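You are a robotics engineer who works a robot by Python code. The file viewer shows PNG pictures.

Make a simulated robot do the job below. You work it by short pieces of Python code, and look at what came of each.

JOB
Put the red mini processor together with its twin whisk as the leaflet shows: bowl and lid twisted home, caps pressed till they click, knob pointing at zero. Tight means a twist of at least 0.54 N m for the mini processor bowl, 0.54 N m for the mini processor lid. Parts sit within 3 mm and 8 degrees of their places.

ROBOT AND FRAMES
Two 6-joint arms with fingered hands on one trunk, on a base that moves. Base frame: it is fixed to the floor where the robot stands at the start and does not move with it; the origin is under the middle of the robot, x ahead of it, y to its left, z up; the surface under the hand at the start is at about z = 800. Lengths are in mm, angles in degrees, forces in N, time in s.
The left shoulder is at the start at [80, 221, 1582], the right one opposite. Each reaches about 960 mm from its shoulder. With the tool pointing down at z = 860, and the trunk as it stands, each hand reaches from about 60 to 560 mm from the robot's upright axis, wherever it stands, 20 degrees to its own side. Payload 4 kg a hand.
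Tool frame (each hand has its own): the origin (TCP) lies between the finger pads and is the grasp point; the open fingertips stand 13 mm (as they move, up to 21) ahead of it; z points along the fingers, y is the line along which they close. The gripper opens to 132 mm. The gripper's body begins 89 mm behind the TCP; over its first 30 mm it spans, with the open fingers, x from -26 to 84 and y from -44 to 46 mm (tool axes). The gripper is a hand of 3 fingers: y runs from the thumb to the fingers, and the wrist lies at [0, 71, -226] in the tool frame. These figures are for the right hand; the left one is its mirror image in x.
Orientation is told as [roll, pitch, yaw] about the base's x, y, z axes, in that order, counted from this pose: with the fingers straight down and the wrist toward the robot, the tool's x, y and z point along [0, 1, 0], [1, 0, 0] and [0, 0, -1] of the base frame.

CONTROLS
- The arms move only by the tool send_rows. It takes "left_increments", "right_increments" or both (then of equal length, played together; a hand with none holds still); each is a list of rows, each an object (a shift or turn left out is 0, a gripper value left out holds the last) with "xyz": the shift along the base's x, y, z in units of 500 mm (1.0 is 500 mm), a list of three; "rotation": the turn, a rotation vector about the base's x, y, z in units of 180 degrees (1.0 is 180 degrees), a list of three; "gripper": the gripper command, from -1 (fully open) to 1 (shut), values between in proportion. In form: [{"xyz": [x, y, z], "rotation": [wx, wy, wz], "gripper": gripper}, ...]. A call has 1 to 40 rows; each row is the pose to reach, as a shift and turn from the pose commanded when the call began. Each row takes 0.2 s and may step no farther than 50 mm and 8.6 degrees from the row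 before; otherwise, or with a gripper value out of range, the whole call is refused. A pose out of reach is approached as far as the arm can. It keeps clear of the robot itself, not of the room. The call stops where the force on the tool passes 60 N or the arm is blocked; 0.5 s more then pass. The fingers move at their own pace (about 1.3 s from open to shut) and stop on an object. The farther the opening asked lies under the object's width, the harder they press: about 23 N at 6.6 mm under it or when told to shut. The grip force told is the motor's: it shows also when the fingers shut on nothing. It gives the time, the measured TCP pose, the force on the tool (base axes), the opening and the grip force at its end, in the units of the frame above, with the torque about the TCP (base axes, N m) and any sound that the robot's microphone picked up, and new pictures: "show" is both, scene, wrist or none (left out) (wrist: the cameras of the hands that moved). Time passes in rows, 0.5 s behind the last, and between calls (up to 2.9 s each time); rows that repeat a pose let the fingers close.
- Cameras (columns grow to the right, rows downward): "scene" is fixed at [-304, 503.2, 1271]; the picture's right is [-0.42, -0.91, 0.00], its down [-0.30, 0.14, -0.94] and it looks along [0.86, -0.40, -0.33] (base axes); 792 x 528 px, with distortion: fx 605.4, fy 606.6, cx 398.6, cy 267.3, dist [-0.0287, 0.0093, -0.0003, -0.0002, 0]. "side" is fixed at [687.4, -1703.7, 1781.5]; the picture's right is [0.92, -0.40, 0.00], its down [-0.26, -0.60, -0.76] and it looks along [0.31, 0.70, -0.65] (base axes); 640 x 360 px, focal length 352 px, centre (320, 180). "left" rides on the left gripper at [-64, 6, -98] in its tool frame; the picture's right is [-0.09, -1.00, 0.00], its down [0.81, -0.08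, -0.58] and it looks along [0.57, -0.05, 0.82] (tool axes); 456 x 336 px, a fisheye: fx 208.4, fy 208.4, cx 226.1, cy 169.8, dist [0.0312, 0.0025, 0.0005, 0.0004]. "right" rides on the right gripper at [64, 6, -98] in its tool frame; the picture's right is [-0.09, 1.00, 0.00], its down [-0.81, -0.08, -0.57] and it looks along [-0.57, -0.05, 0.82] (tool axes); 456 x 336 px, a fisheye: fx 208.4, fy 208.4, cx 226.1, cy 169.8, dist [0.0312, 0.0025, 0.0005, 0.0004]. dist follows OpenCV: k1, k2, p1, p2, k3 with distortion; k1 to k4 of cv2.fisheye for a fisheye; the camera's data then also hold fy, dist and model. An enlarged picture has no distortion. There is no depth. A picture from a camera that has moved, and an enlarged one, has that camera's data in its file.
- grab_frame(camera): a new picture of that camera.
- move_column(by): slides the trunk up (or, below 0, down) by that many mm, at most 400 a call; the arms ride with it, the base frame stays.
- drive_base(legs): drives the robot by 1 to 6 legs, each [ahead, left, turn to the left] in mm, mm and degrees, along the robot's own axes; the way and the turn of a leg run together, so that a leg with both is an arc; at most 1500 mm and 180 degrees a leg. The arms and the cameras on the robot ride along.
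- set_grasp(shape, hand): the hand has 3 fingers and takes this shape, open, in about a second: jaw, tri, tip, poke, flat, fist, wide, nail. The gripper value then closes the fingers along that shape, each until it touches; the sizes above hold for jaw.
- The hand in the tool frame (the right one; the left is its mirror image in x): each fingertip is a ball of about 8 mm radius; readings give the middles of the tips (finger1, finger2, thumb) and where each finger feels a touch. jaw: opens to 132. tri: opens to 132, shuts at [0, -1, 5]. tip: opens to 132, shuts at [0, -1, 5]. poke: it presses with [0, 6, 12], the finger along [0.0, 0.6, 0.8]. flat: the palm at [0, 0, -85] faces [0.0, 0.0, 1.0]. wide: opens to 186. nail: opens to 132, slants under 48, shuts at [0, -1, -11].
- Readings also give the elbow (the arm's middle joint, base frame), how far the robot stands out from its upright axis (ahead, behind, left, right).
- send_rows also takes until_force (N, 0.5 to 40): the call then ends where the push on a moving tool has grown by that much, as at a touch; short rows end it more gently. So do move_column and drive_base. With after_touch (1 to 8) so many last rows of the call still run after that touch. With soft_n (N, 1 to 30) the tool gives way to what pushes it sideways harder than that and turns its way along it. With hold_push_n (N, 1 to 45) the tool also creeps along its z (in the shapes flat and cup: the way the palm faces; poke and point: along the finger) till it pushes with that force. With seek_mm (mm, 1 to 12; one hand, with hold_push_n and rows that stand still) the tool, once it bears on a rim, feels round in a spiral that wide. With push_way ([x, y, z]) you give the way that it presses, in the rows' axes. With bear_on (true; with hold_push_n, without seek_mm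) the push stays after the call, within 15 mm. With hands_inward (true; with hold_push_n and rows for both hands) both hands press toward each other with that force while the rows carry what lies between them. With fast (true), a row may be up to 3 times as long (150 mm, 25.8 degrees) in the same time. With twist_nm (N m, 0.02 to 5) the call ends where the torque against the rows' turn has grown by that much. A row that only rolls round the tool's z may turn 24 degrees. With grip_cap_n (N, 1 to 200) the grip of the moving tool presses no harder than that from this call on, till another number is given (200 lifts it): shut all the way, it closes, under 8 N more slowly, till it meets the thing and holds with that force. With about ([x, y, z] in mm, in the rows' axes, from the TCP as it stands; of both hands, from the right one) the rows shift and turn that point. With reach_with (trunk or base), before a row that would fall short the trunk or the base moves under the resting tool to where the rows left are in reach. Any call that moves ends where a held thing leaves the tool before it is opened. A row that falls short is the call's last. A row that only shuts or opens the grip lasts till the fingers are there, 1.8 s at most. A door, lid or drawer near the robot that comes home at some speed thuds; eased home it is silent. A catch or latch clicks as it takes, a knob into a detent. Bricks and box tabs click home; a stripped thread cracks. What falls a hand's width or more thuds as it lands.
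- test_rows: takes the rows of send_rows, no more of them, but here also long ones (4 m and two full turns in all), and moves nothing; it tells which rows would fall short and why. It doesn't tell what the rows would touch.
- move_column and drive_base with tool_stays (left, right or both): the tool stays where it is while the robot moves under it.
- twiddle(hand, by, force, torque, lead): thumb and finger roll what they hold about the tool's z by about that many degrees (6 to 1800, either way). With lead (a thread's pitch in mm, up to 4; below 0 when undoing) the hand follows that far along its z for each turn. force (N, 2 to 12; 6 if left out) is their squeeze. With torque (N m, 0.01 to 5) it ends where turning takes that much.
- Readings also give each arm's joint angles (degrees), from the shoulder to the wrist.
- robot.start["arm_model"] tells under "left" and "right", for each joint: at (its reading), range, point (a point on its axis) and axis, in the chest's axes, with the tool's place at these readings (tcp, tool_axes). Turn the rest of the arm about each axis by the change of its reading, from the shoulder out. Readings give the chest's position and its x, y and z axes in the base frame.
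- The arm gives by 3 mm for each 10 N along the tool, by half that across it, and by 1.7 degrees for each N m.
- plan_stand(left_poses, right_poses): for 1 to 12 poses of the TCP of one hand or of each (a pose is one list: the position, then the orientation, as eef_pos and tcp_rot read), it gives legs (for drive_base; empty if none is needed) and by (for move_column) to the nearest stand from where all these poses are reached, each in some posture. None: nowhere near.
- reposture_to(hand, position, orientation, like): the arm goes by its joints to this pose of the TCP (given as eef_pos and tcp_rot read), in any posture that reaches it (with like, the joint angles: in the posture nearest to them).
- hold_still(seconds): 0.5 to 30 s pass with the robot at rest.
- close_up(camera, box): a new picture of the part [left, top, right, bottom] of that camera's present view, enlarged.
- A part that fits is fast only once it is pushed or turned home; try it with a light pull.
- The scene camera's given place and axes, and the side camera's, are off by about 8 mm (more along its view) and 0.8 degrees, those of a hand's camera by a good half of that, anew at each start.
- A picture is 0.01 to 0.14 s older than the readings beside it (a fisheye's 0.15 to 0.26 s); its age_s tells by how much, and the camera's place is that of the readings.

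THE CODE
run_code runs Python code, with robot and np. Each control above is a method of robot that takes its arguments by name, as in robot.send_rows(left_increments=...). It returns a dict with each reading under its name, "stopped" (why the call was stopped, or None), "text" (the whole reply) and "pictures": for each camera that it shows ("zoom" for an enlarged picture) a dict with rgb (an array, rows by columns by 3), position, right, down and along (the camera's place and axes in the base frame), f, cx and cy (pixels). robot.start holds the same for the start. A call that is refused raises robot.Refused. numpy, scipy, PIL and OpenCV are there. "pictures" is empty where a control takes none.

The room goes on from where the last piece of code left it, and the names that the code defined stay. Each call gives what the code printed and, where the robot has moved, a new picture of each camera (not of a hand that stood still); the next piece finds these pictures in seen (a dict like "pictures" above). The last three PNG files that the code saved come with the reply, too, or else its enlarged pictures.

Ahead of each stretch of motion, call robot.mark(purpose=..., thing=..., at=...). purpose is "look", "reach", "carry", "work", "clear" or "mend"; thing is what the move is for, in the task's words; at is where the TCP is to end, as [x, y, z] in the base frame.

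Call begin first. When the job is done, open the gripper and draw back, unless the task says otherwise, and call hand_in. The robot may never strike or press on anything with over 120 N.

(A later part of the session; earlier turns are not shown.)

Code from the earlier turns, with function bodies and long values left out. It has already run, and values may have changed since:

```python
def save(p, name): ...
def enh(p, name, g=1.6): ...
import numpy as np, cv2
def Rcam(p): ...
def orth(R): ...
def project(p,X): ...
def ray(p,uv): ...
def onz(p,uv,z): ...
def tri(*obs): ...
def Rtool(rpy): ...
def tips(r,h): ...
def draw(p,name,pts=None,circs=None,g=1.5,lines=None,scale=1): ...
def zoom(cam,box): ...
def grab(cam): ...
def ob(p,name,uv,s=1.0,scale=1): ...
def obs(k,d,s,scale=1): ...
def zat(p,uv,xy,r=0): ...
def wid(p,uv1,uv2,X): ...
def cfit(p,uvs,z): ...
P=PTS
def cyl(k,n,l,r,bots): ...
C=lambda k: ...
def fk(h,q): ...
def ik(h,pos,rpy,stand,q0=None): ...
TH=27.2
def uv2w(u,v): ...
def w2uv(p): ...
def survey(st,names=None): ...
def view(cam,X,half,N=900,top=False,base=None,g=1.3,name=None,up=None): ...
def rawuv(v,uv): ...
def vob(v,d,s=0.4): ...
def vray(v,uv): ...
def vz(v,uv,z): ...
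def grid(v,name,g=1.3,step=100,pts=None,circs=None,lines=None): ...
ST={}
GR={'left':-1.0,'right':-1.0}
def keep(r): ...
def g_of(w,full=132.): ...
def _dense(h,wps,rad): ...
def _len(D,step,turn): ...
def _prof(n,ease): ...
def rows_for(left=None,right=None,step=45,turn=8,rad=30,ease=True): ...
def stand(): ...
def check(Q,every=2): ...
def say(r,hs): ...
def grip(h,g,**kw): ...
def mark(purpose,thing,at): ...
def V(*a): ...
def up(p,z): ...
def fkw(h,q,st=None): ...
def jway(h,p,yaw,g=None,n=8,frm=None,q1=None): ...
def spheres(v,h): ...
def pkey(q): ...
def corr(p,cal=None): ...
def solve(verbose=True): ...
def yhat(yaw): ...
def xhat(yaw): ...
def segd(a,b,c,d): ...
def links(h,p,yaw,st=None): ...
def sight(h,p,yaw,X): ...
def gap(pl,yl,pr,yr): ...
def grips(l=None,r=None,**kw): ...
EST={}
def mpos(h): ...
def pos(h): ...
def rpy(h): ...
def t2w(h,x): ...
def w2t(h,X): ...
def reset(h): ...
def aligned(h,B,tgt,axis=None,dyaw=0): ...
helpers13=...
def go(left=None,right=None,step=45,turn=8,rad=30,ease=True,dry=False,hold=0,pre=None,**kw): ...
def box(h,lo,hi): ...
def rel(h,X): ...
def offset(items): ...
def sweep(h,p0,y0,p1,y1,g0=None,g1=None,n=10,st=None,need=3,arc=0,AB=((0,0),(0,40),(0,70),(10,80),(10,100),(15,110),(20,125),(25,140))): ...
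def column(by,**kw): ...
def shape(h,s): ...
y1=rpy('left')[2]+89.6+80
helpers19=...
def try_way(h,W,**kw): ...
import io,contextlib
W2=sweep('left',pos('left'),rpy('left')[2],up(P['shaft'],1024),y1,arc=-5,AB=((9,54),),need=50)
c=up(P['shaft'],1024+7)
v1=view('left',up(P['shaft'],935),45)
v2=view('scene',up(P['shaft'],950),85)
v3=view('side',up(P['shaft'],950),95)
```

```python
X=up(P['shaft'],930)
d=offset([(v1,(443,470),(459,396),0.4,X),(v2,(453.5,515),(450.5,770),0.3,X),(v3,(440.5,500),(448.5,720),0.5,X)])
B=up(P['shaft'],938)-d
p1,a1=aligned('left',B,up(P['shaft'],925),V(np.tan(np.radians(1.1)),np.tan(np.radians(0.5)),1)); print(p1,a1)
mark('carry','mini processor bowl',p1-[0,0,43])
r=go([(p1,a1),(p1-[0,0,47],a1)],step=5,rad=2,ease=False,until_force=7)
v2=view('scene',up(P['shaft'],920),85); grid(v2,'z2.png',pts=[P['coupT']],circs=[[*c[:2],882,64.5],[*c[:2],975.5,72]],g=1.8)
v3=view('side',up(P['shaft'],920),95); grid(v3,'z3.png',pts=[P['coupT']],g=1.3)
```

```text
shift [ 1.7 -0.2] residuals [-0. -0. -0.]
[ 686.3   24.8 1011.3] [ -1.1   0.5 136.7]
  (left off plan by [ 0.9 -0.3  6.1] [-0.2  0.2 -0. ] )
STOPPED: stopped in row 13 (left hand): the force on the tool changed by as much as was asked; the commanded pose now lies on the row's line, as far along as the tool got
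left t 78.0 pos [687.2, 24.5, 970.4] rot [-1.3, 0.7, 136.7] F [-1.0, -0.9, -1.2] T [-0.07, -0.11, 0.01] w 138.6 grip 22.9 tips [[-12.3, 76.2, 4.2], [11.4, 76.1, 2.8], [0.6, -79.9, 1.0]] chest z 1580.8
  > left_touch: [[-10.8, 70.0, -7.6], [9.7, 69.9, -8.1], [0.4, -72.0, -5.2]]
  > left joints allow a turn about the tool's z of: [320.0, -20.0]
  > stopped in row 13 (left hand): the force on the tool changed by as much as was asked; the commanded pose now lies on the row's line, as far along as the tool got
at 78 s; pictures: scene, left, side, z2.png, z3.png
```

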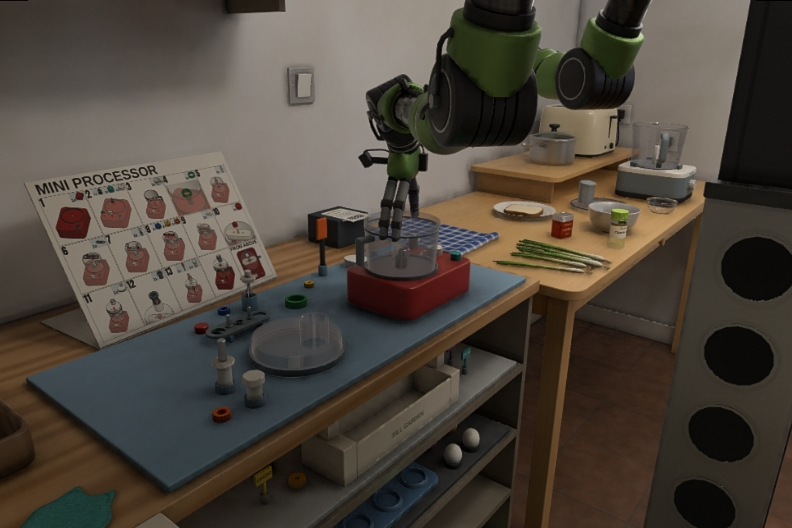

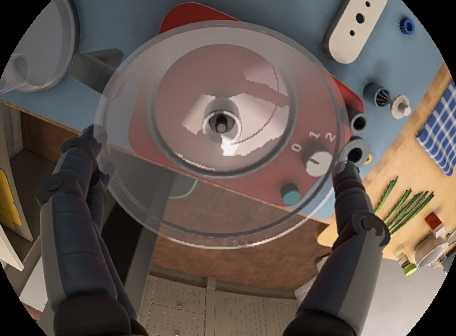

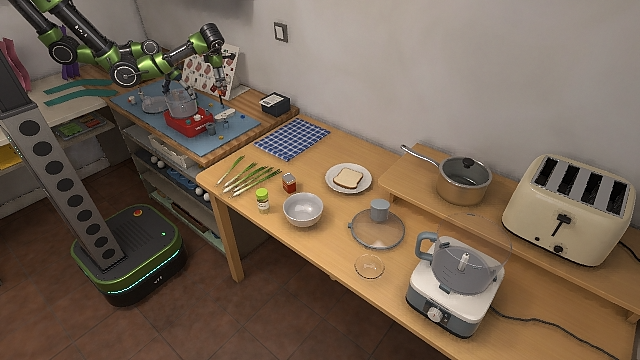

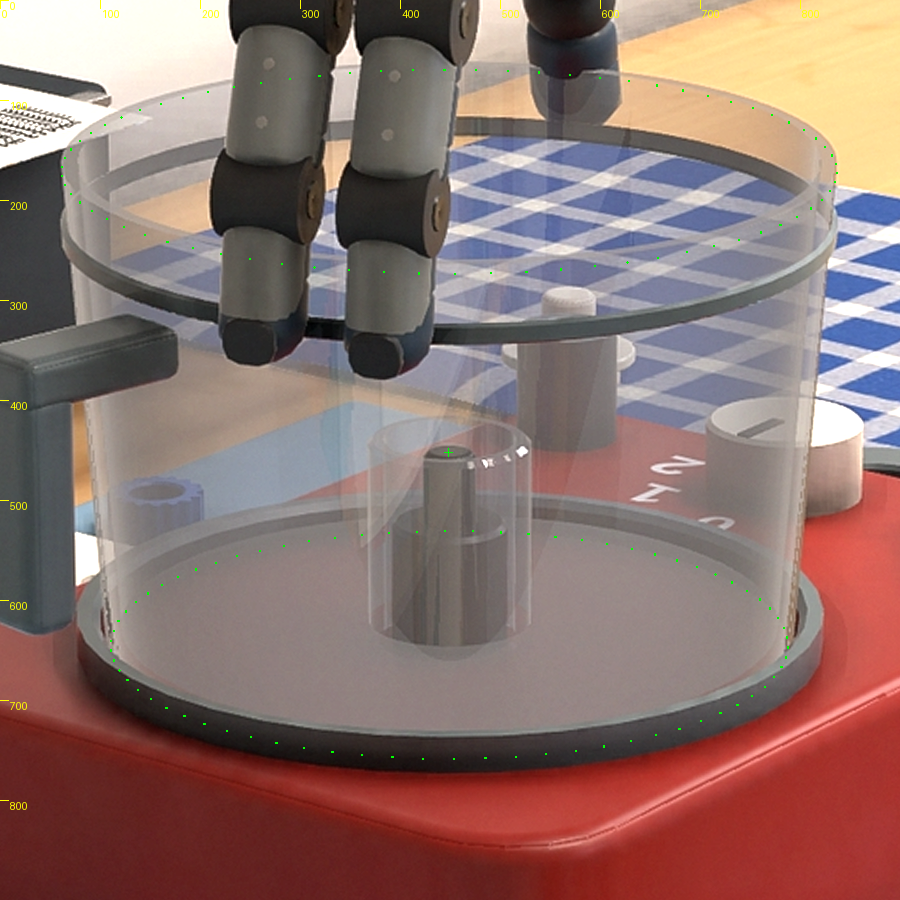

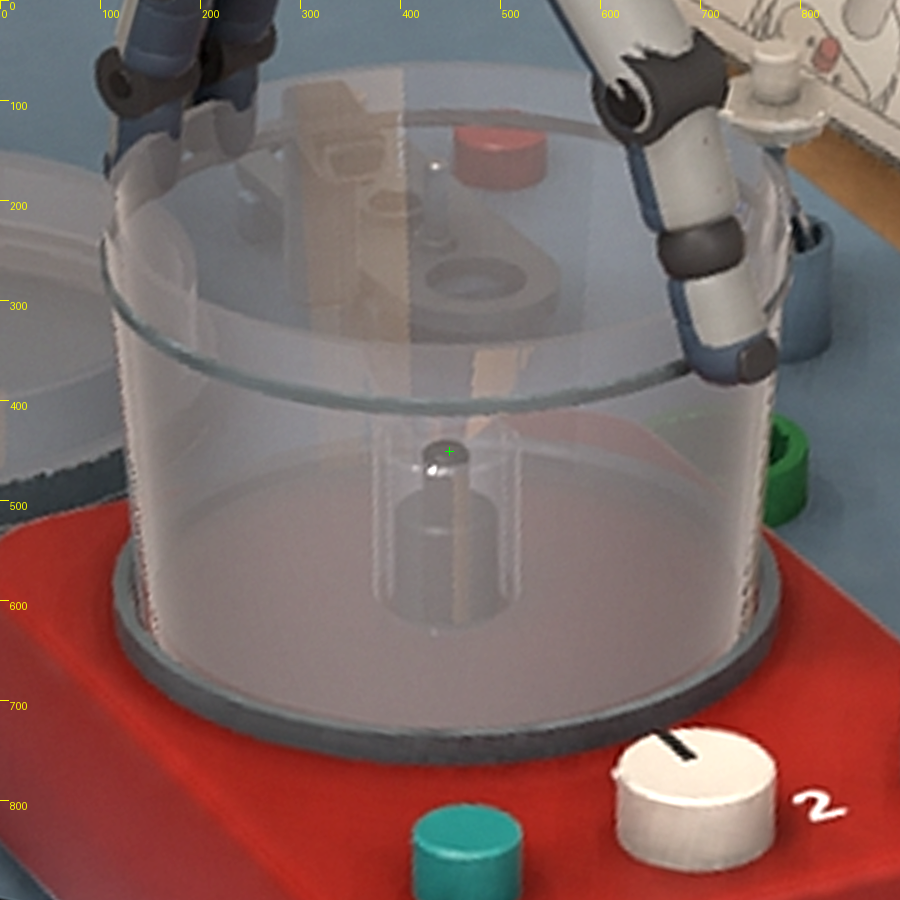

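```python
helpers20=r'''
def twist(h,deg,step,axis,**kw):
    n=int(np.ceil(abs(deg)/step)); ab=(up(axis,0)-up(pos(h),0)).tolist()
    rows=[dict(rotation=[0,0,deg*(i+1)/n/180]) for i in range(n)]
    r=keep(robot.send_rows(**{h+'_increments':rows},about=ab,**kw)); reset(h); say(r,[h]); return r
'''
open('helpers.py','a').write(helpers20); exec(helpers20)
ya=rpy('left')[2]
EST['left']=V(686.5,24.7,970.2)
mark('work','mini processor bowl',pos('left'))
r=twist('left',-95,2.5,P['shaft'],twist_nm=0.25,hold_push_n=6)
print('turned',rpy('left')[2]-ya)
v2=view('scene',up(P['shaft'],920),125); grid(v2,'z2.png',pts=[P['coupT'],up(P['kpin'],898),P['holder'],up(P['bpin'],896)],circs=[[*c[:2],975.5,72]],g=1.8)
v1=view('left',up(P['shaft'],950),110,top=True); grid(v1,'z1.png',pts=[P['coupT']],g=1.4)
```

```text
STOPPED: stopped in row 12 (left hand): the torque grew by the amount asked; the commanded pose is now the measured one
left t 81.2 pos [684.4, 26.0, 971.0] rot [-1.3, 0.9, 109.1] F [-0.7, 0.2, 1.3] T [-0.05, -0.02, -0.22] w 142.5 grip 23.5 tips [[-12.3, 76.2, 4.2], [11.4, 76.1, 2.8], [0.6, -79.9, 1.0]] chest z 1580.8
  > left_touch: [[-10.6, 70.3, -6.9], [10.1, 69.9, -5.9], [-1.3, -71.3, -5.1]]
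  > left joints allow a turn about the tool's z of: [290.0, -50.0]
  > stopped in row 12 (left hand): the torque grew by the amount asked; the commanded pose is now the measured one
turned -27.599999999999994
at 81 s; pictures: scene, left, side, z2.png, z1.png
```

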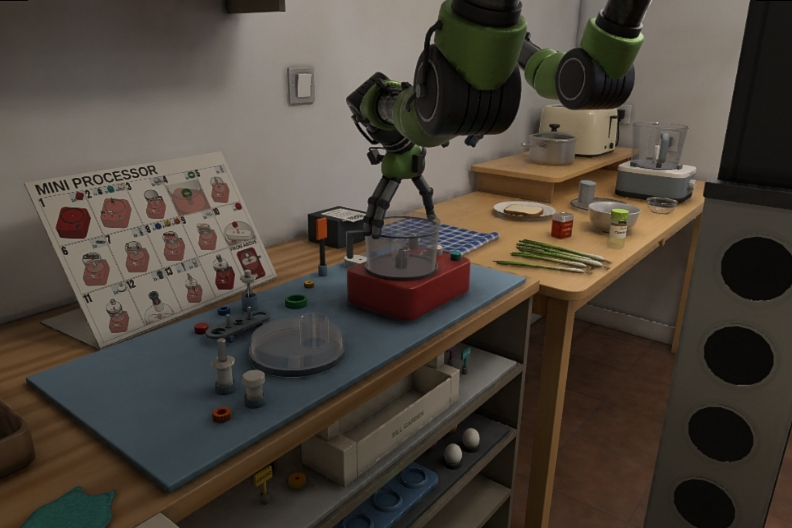

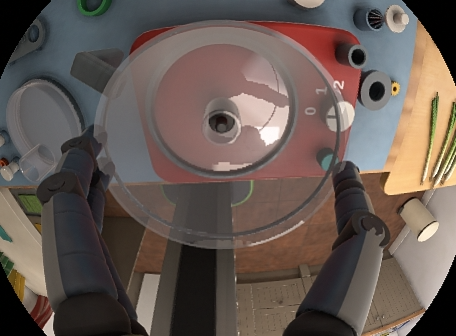

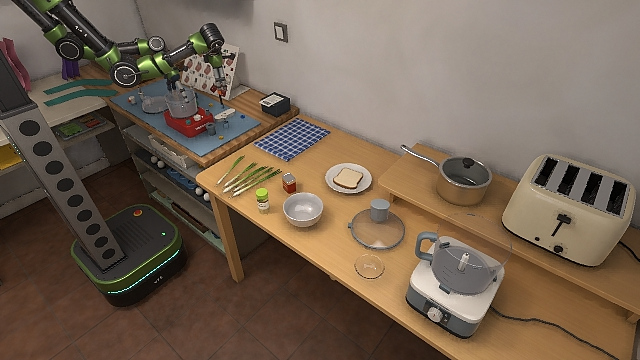

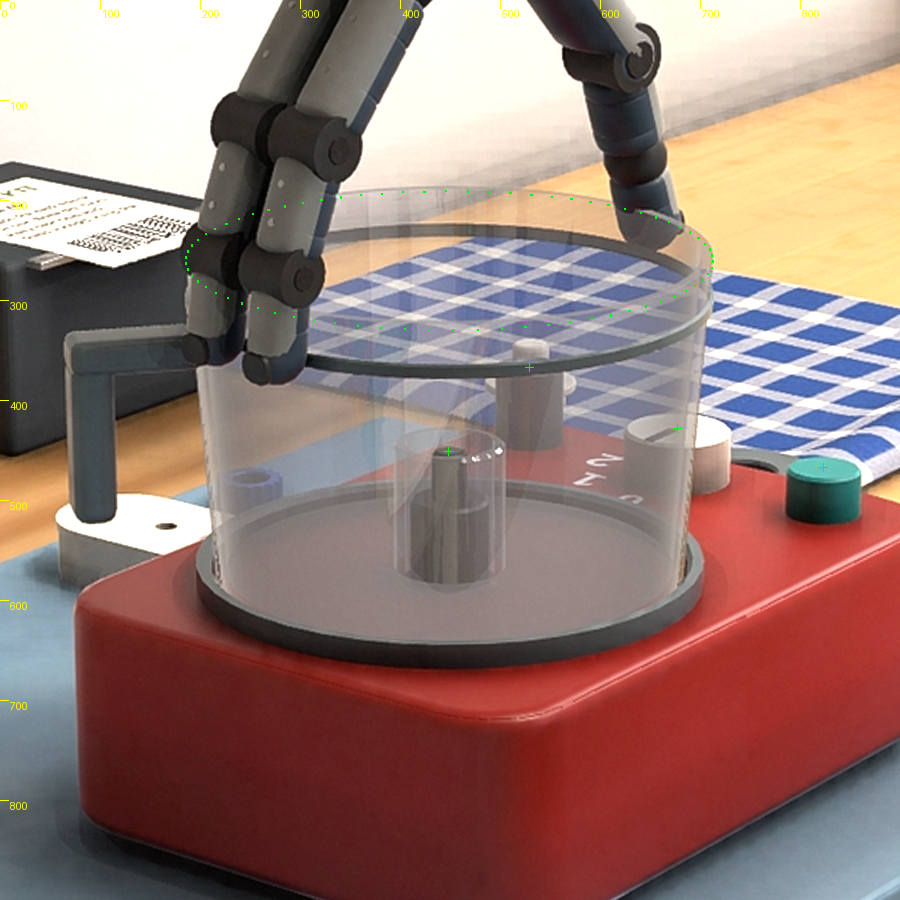

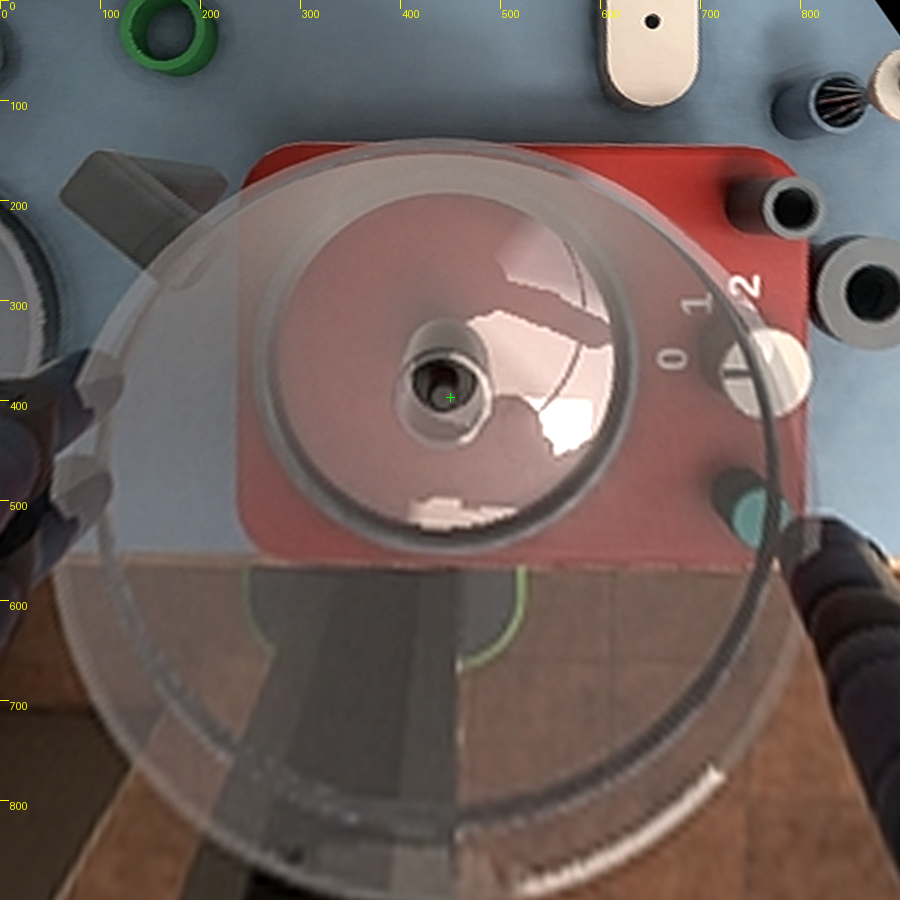

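```python
r=twist('left',-12,1.0,P['shaft'],twist_nm=0.65)
print('turned',rpy('left')[2]-ya)
v2=view('scene',up(P['shaft'],920),125); grid(v2,'z2.png',pts=[P['coupT'],up(P['kpin'],898),P['holder'],up(P['bpin'],896)],circs=[[*c[:2],975.5,72]],g=1.8)
```

```text
left t 84.7 pos [684.2, 26.5, 971.2] rot [-1.3, 0.8, 98.4] F [0.9, -0.2, -1.2] T [-0.04, -0.03, 0.5] w 142.4 grip 23.1 tips [[-11.8, 75.2, 4.4], [11.5, 75.7, 3.5], [0.6, -79.9, 1.0]] chest z 1580.9
  > left_touch: [[-10.4, 70.2, -6.9], [10.2, 69.6, -7.4], [0.1, -71.4, -4.7]]
  > left joints allow a turn about the tool's z of: [280.0, -60.0]
turned -38.29999999999998
at 85 s; pictures: scene, left, side, z2.png
```

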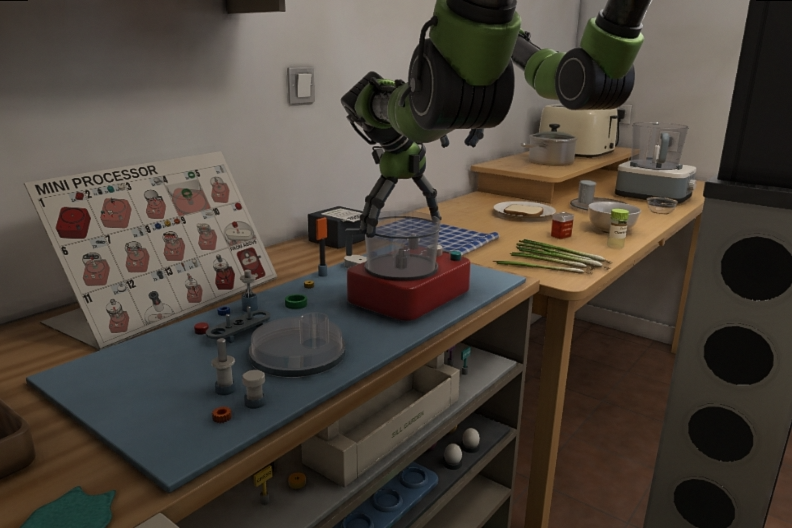

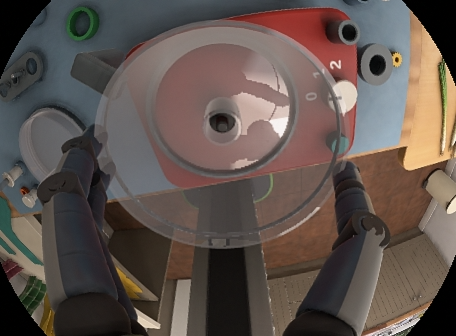

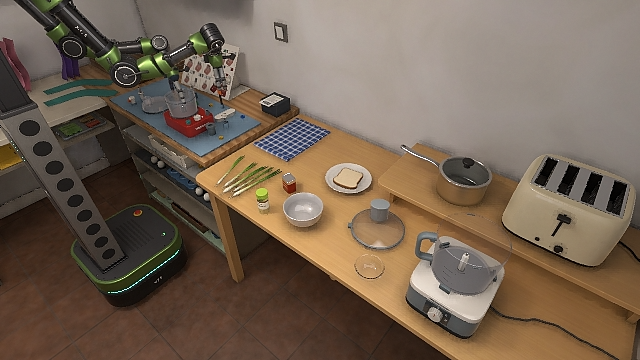

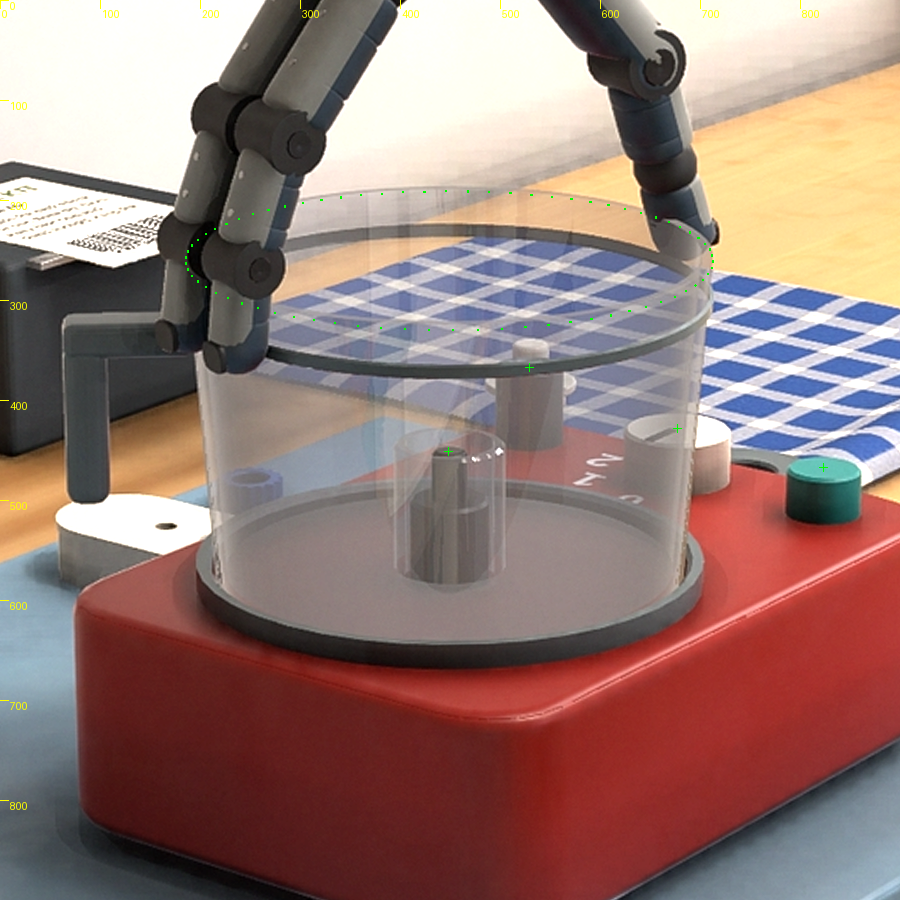

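```python
mark('mend','mini processor bowl',pos('left')+[0,0,11])
r=twist('left',42,5,P['shaft'],twist_nm=1.5)
p0=pos('left')
r=go([(p0+[0,0,11],None)],step=4,ease=False,until_force=9)
v2=view('scene',up(P['shaft'],920),125); grid(v2,'z2.png',pts=[P['coupT'],up(P['kpin'],898),P['holder'],up(P['bpin'],896)],circs=[[*c[:2],975.5,72]],g=1.8)
```

```text
left t 87.0 pos [684.7, 23.9, 971.6] rot [-1.5, 0.7, 139.1] F [0.1, 2.4, -0.2] T [-0.03, -0.03, 0.0] w 142.2 grip 23.2 tips [[-12.0, 76.1, 3.5], [11.7, 76.5, 2.8], [0.6, -79.9, 1.0]] chest z 1580.9
  > left_touch: [[-10.8, 69.9, -6.4], [10.5, 69.7, -6.8], [0.0, -71.9, -5.5]]
  > left joints allow a turn about the tool's z of: [320.0, -20.0]
  (left est [684.5  24.1 981.9] meas-plan [-0.5  0.5 -1.9] [-0.1 -0.1  0.1] )
left t 88.1 pos [684.2, 24.4, 980.7] rot [-1.6, 0.6, 139.2] F [-0.7, -0.6, -2.3] T [-0.03, -0.02, -0.04] w 142.2 grip 23.3 tips [[-12.1, 75.4, 4.2], [11.7, 76.5, 2.8], [0.6, -79.9, 1.0]] chest z 1580.9
  > left_touch: [[-10.7, 70.2, -6.1], [9.6, 68.8, -7.0], [0.3, -72.3, -4.7]]
  > left joints allow a turn about the tool's z of: [130.0, -20.0]
at 88 s; pictures: scene, left, side, z2.png
```

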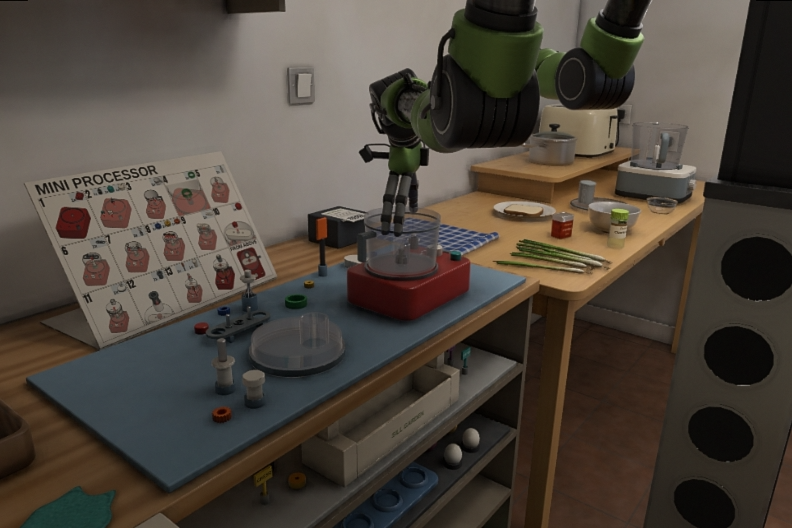

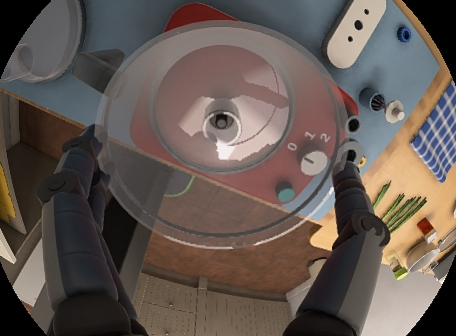

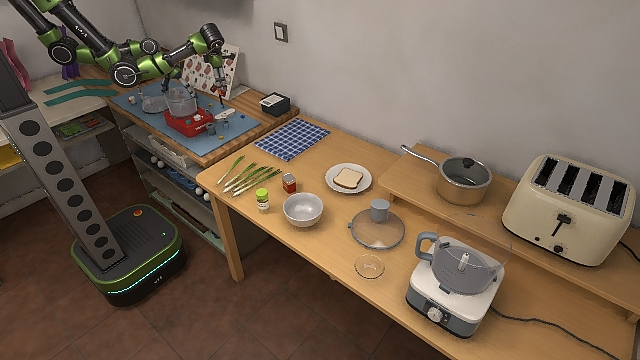

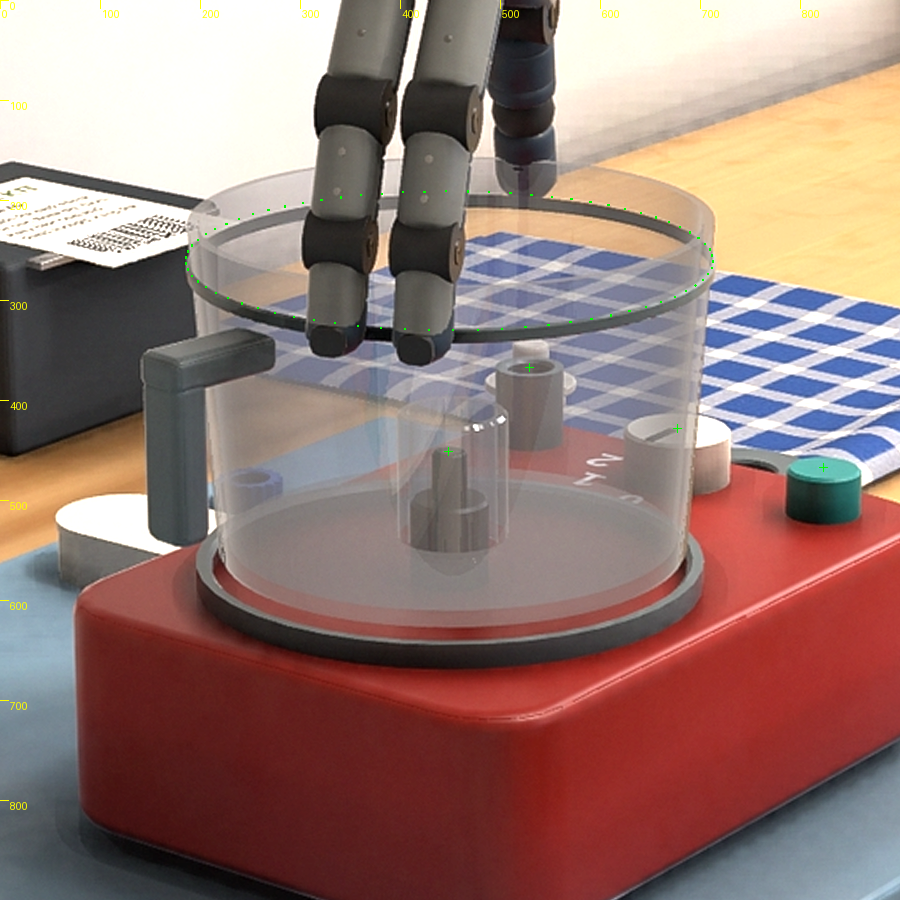

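```python
B=up(P['shaft'],893)-V(1.5,0.4,0)
p1,a1=aligned('left',B,up(P['shaft'],893),None,dyaw=101.3-rpy('left')[2])
mark('mend','mini processor bowl',p1)
r=go([(p1,a1)])
v2=view('scene',up(P['shaft'],925),85); grid(v2,'z2.png',pts=[P['coupT']],g=1.8)
v3=view('side',up(P['shaft'],925),95); grid(v3,'z3.png',pts=[P['coupT']],g=1.3)
```

```text
(left est [685.7  25.  981.9] meas-plan [ 1.  -0.2 -0.1] [ 0.4  0.2 -0.1] )
left t 90.0 pos [686.3, 24.8, 981.8] rot [-1.1, 0.9, 101.2] F [0.5, 0.9, -2.6] T [0.0, 0.03, -0.02] w 142.3 grip 22.7 tips [[-12.1, 75.4, 4.2], [12.5, 75.1, 3.2], [0.6, -79.9, 1.0]] chest z 1580.9
  > left_touch: [[-10.9, 70.6, -6.3], [10.2, 69.0, -7.1], [-0.3, -72.2, -4.2]]
  > left joints allow a turn about the tool's z of: [90.0, -60.0]
at 90 s; pictures: scene, left, side, z2.png, z3.png
```

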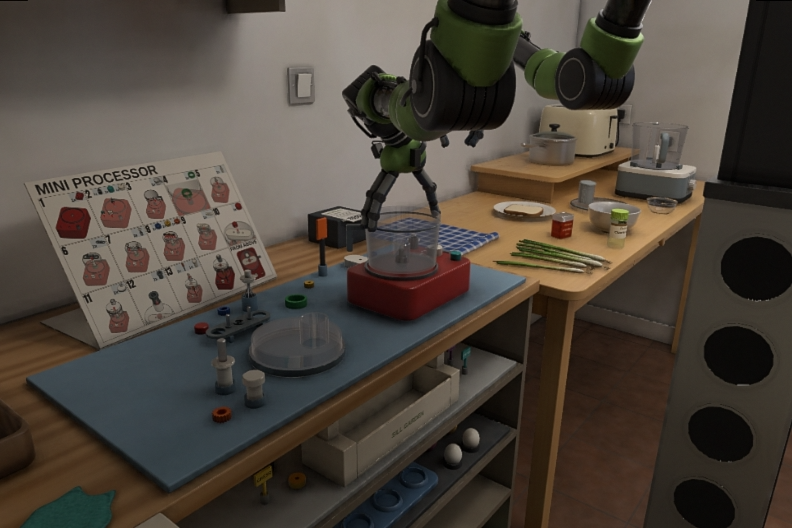

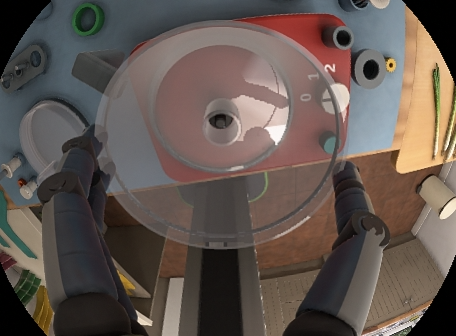

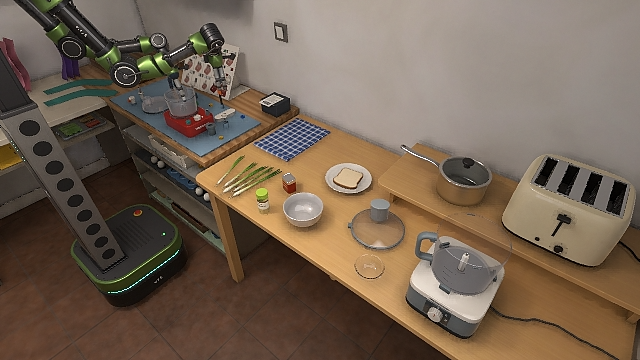

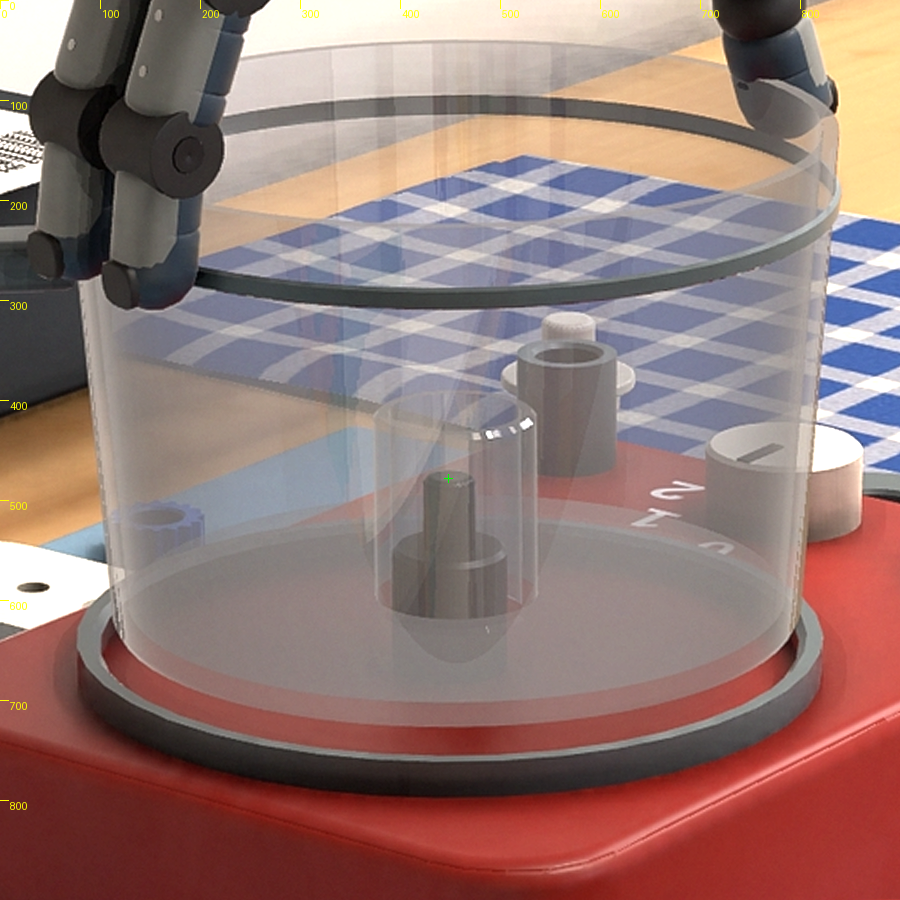

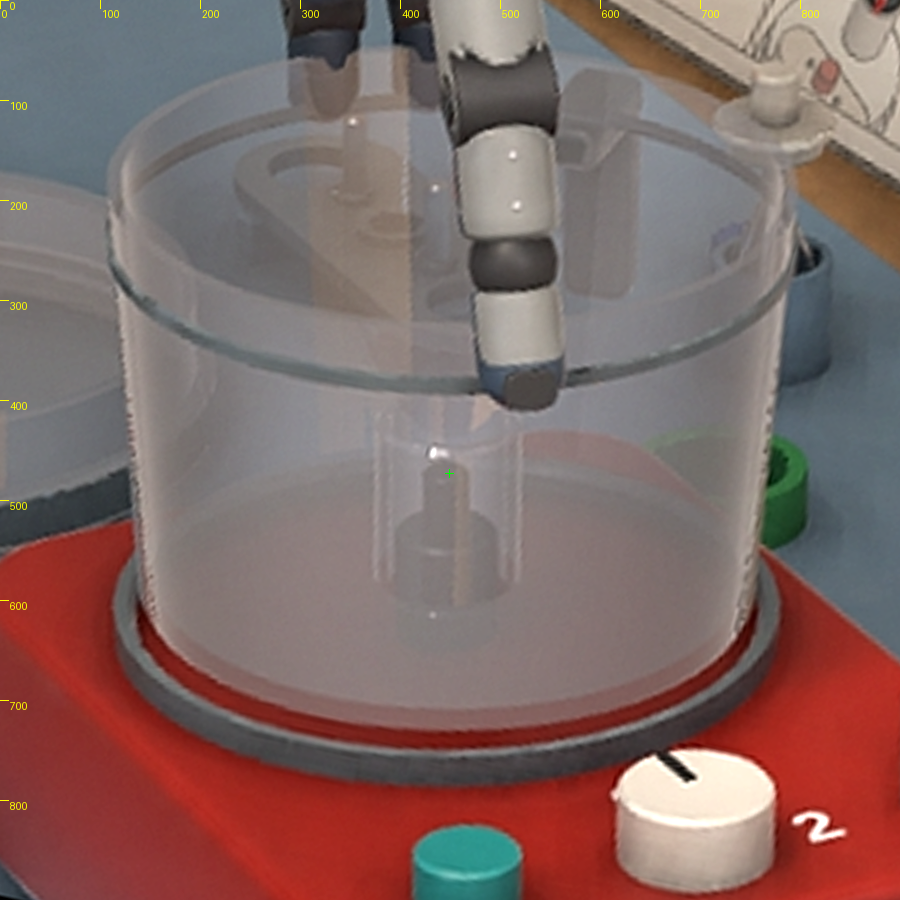

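```python
X=up(P['shaft'],890)
d=offset([(v2,(457,600),(450.5,640),0.3,X),(v3,(447.5,580),(447,620),0.5,X)])
p0=pos('left')+d
mark('mend','mini processor bowl',p0-[0,0,12])
r=go([(p0-[0,0,2],None),(p0-[0,0,16],None)],step=4,rad=1,ease=False,until_force=7)
assert mpos('left')[2]<973
ya=rpy('left')[2]
EST['left']=up(p0,970)
mark('work','mini processor bowl',pos('left'))
r=twist('left',-46,2.0,P['shaft'],twist_nm=0.8,hold_push_n=6)
print('turned',rpy('left')[2]-ya)
v2=view('scene',up(P['shaft'],920),125); grid(v2,'z2.png',pts=[P['coupT'],up(P['kpin'],898),P['holder'],up(P['bpin'],896)],circs=[[*c[:2],975.5,72]],g=1.8)
v1=view('left',up(P['shaft'],950),120,top=True); grid(v1,'z1.png',pts=[P['coupT']],g=1.4)
```

```text
shift [-0.1  1.4] residuals [ 0. -0.]
  (left off plan by [-1.5 -0.5  4.9] [ 0.4 -0.   0. ] )
STOPPED: stopped in row 5 (left hand): the force on the tool changed by as much as was asked; the commanded pose now lies on the row's line, as far along as the tool got
left t 91.8 pos [684.1, 25.9, 970.8] rot [-1.0, 0.7, 101.3] F [-2.1, 1.0, 0.2] T [0.1, -0.03, 0.0] w 143.8 grip 23.1 tips [[-12.1, 75.4, 4.2], [12.5, 75.1, 3.2], [-0.3, -79.3, 0.0]] chest z 1580.8
  > left_touch: [[-11.2, 69.4, -6.8], [10.1, 69.5, -6.7], [0.0, -72.0, -4.8]]
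  > left joints allow a turn about the tool's z of: [280.0, -60.0]
  > stopped in row 5 (left hand): the force on the tool changed by as much as was asked; the commanded pose now lies on the row's line, as far along as the tool got
left t 98.0 pos [686.1, 26.9, 971.4] rot [-1.4, 0.8, 56.5] F [-4.3, 1.9, 6.2] T [-0.05, 0.08, 0.47] w 139.0 grip 22.9 tips [[-12.1, 75.4, 4.2], [12.0, 74.8, 4.1], [0.1, -80.1, 1.0]] chest z 1581.5
  > left_touch: [[-11.5, 68.9, -5.6], [10.7, 68.8, -6.9], [0.0, -72.2, -4.6]]
  > left joints allow a turn about the tool's z of: [240.0, -100.0]
turned -44.8
at 98 s; pictures: scene, left, side, z2.png, z1.png
```

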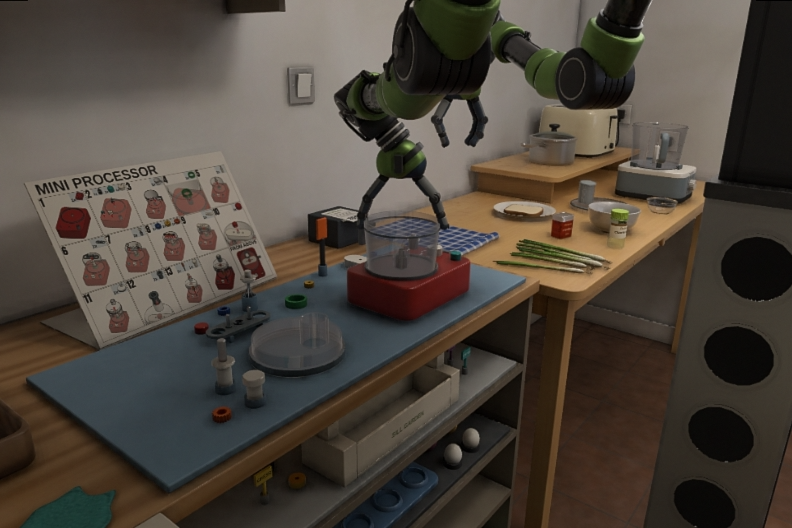

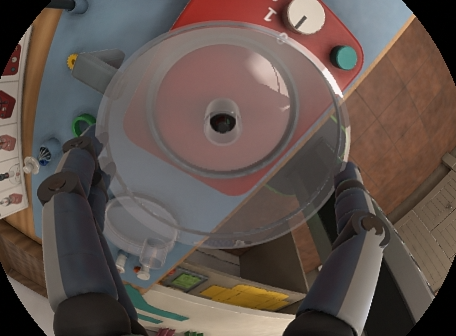

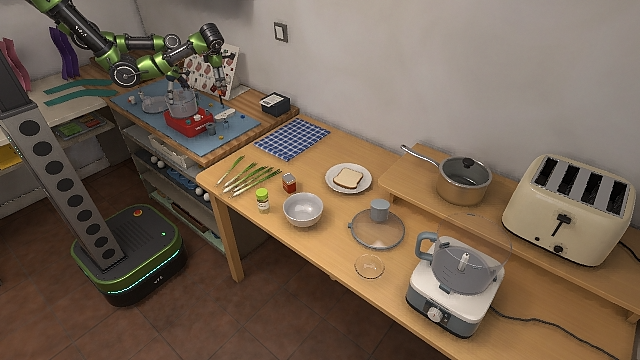

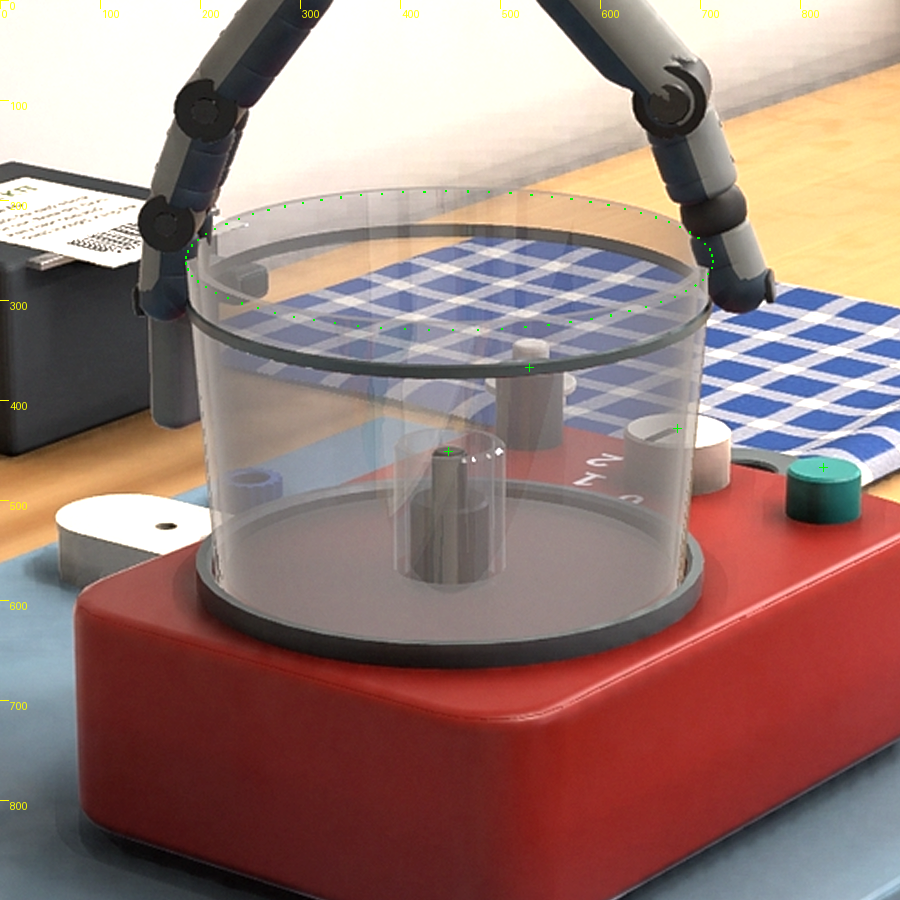

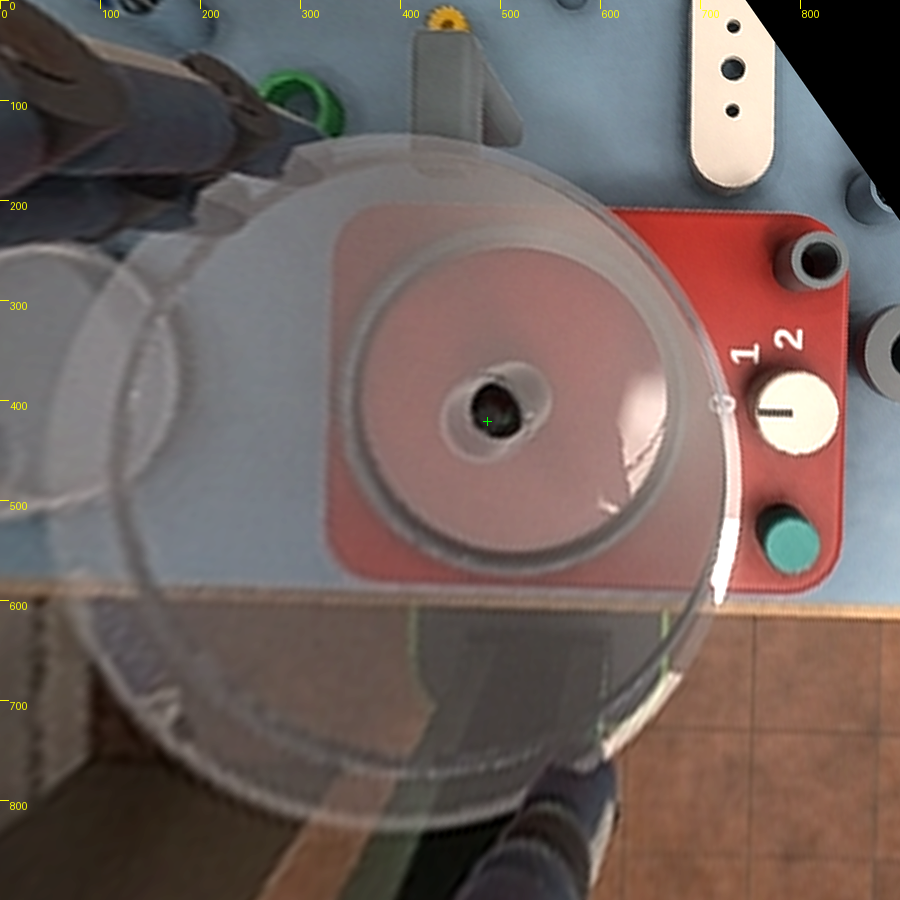

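```python
r=twist('left',-4,1.0,P['shaft'],twist_nm=0.45)
print('turned',rpy('left')[2]-ya)
print(r['text'])
```

```text
STOPPED: stopped in row 4 (left hand): the torque grew by the amount asked; the commanded pose is now the measured one
left t 99.1 pos [686.1, 26.9, 971.8] rot [-1.3, 0.9, 55.8] F [-3.9, 0.1, 0.4] T [-0.03, 0.01, 0.23] w 138.9 grip 23.5 tips [[-12.1, 75.4, 4.2], [12.0, 74.8, 4.1], [0.1, -80.1, 1.0]] chest z 1583.0
  > left_touch: [[-11.2, 68.4, -6.4], [9.8, 68.6, -7.2], [0.2, -71.6, -3.9]]
  > left joints allow a turn about the tool's z of: [240.0, -100.0]
  > stopped in row 4 (left hand): the torque grew by the amount asked; the commanded pose is now the measured one
turned -45.5
time_s: 99.1
left_eef_pos: [686.1, 26.9, 971.8]
left_tcp_rot: [-1.3, 0.9, 55.8]
left_ft_force: [-3.9, 0.1, 0.4]
left_torque: [-0.03, 0.01, 0.23]
left_width: 138.9
left_grasp_force: 23.5
left_shape: wide
left_fingertips: [[-12.1, 75.4, 4.2], [12.0, 74.8, 4.1], [0.1, -80.1, 1.0]]
left_touch: [[-11.2, 68.4, -6.4], [9.8, 68.6, -7.2], [0.2, -71.6, -3.9]]
left_joint angles: [-32.3, 30.4, 0.0, 52.6, 36.3, -102.0, 62.0]
left_elbow: [387.5, 120.9, 1277.5]
right_eef_pos: [864.2, -195.3, 1092.7]
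right_tcp_rot: [0.2, -0.1, -92.8]
right_ft_force: [0.4, 0.3, -0.5]
right_torque: [0.04, 0.0, 0.02]
right_width: 45.6
right_grasp_force: 0.0
right_shape: jaw
right_fingertips: [[11.9, 30.9, 4.6], [-12.4, 31.0, 4.6], [-0.1, -31.8, 4.4]]
right_joint angles: [28.8, 18.5, 0.0, 91.6, 41.5, -104.3, 103.8]
right_elbow: [523.4, -256.3, 1238.3]
left joints allow a turn about the tool's z of: [240.0, -100.0]
trunk travel left (down, up): [-834.0, 6.0]
robot x, y, heading: [193.9, -92.8, 27.2]
stands out: [626.0, 290.0, 318.0, 522.0]
chest position: [200.4, -91.9, 1583.0]
chest axes: [[0.8893, 0.4572, -0.0023], [-0.4572, 0.8893, 0.0011], [0.0025, 0.0001, 1.0]]
stopped in row 4 (left hand): the torque grew by the amount asked; the commanded pose is now the measured one
at 99 s; pictures: scene, side
```

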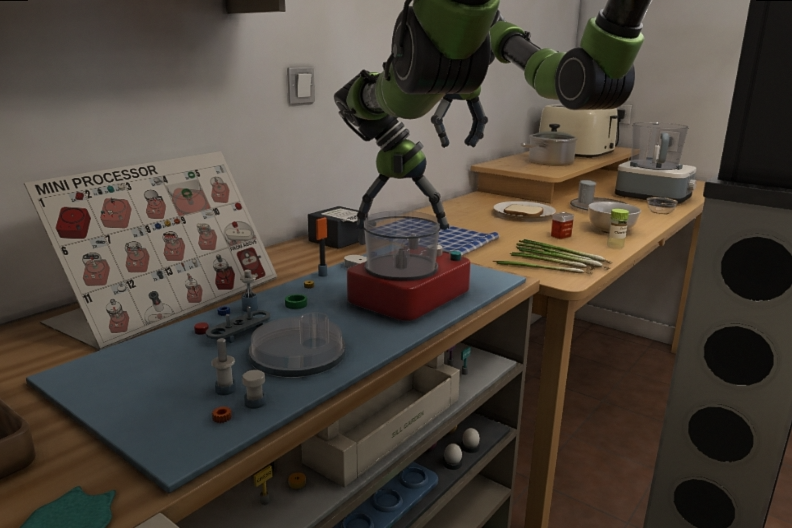

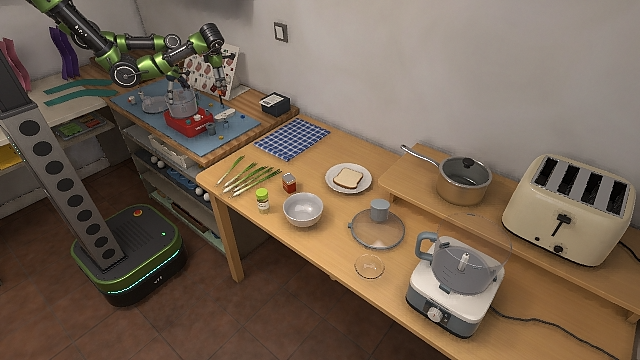

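```python
def hold_twist(h,deg,axis,n=3,hold=3,**kw):
    ab=(up(axis,0)-up(pos(h),0)).tolist()
    rows=[dict(rotation=[0,0,deg*(i+1)/n/180]) for i in range(n)]; rows+=[rows[-1]]*hold
    r=keep(robot.send_rows(**{h+'_increments':rows},about=ab,**kw)); reset(h); say(r,[h]); return r
r=hold_twist('left',-1.6,P['shaft'],n=2,hold=1)
print('turned',rpy('left')[2]-ya)
```

```text
left t 99.8 pos [686.1, 27.0, 971.8] rot [-1.4, 0.8, 55.3] F [-3.4, -0.4, 0.8] T [0.0, 0.01, 1.1] w 138.8 grip 22.6 tips [[-12.1, 75.4, 4.2], [12.0, 74.8, 4.1], [0.1, -80.1, 1.0]] chest z 1583.1
  > left_touch: [[-11.4, 68.9, -6.3], [9.9, 69.3, -6.6], [-0.4, -73.2, -3.7]]
  > left joints allow a turn about the tool's z of: [240.0, -110.0]
turned -46.0
at 100 s; pictures: scene, side
```

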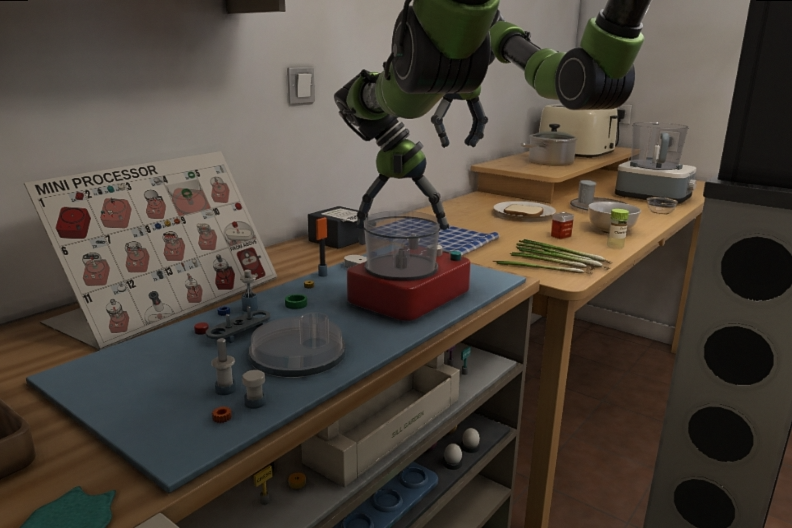

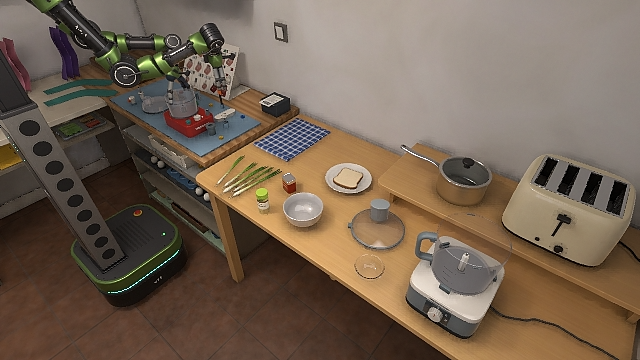

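```python
yl=TH+128; yr=TH-118
mark('clear','mini processor bowl',pos('left')+[0,0,30])
r=keep(robot.send_rows(left_increments=[dict(rotation=[0,0,1.6/180],gripper=g_of(170,186))]*2)); GR['left']=g_of(170,186); reset('left'); say(r,['left'])
Lw=[(up(pos('left'),1003),[0,0,rpy('left')[2]+12]),(V(600,210,1050),TH+90),(up(P['spindle'],1075),yl)]
Rw=[(V(850,-150,1085),yr),(V(800,40,1060),yr),(up(P['green'],1025),yr,g_of(56))]
rows,Q=rows_for(Lw,Rw,rad=50)
print([gap(a[:3],a[5],b[:3],b[5]) for a,b in zip(Q['left'],Q['right'])])
go(Lw,Rw,rad=50,dry=True)
```

```text
left t 100.7 pos [686.6, 26.5, 970.4] rot [-1.3, 0.8, 55.2] F [-0.4, -0.2, 0.0] T [-0.02, -0.02, -0.03] w 166.2 grip 0.1 tips [[-11.8, 89.6, -4.3], [12.6, 87.4, -4.5], [0.0, -94.2, -8.7]] chest z 1581.4
  > left joints allow a turn about the tool's z of: [240.0, -100.0]
[182, 160, 152, 150, 149, 148, 148, 150, 156, 167, 181, 196, 210, 221, 227]
left rows 15 joint margins [14, 14, 15, 16, 18, 18, 18, 19, 19] end q [ 21.   3.   0. 108.  38. -96. 117.]
right rows 15 joint margins [12, 16, 21, 27, 33, 39, 42, 41, 41] end q [-19.  28.   0.  64.  29. -65. 131.]
every row is in reach
left
at 101 s; pictures: scene, left, side
```

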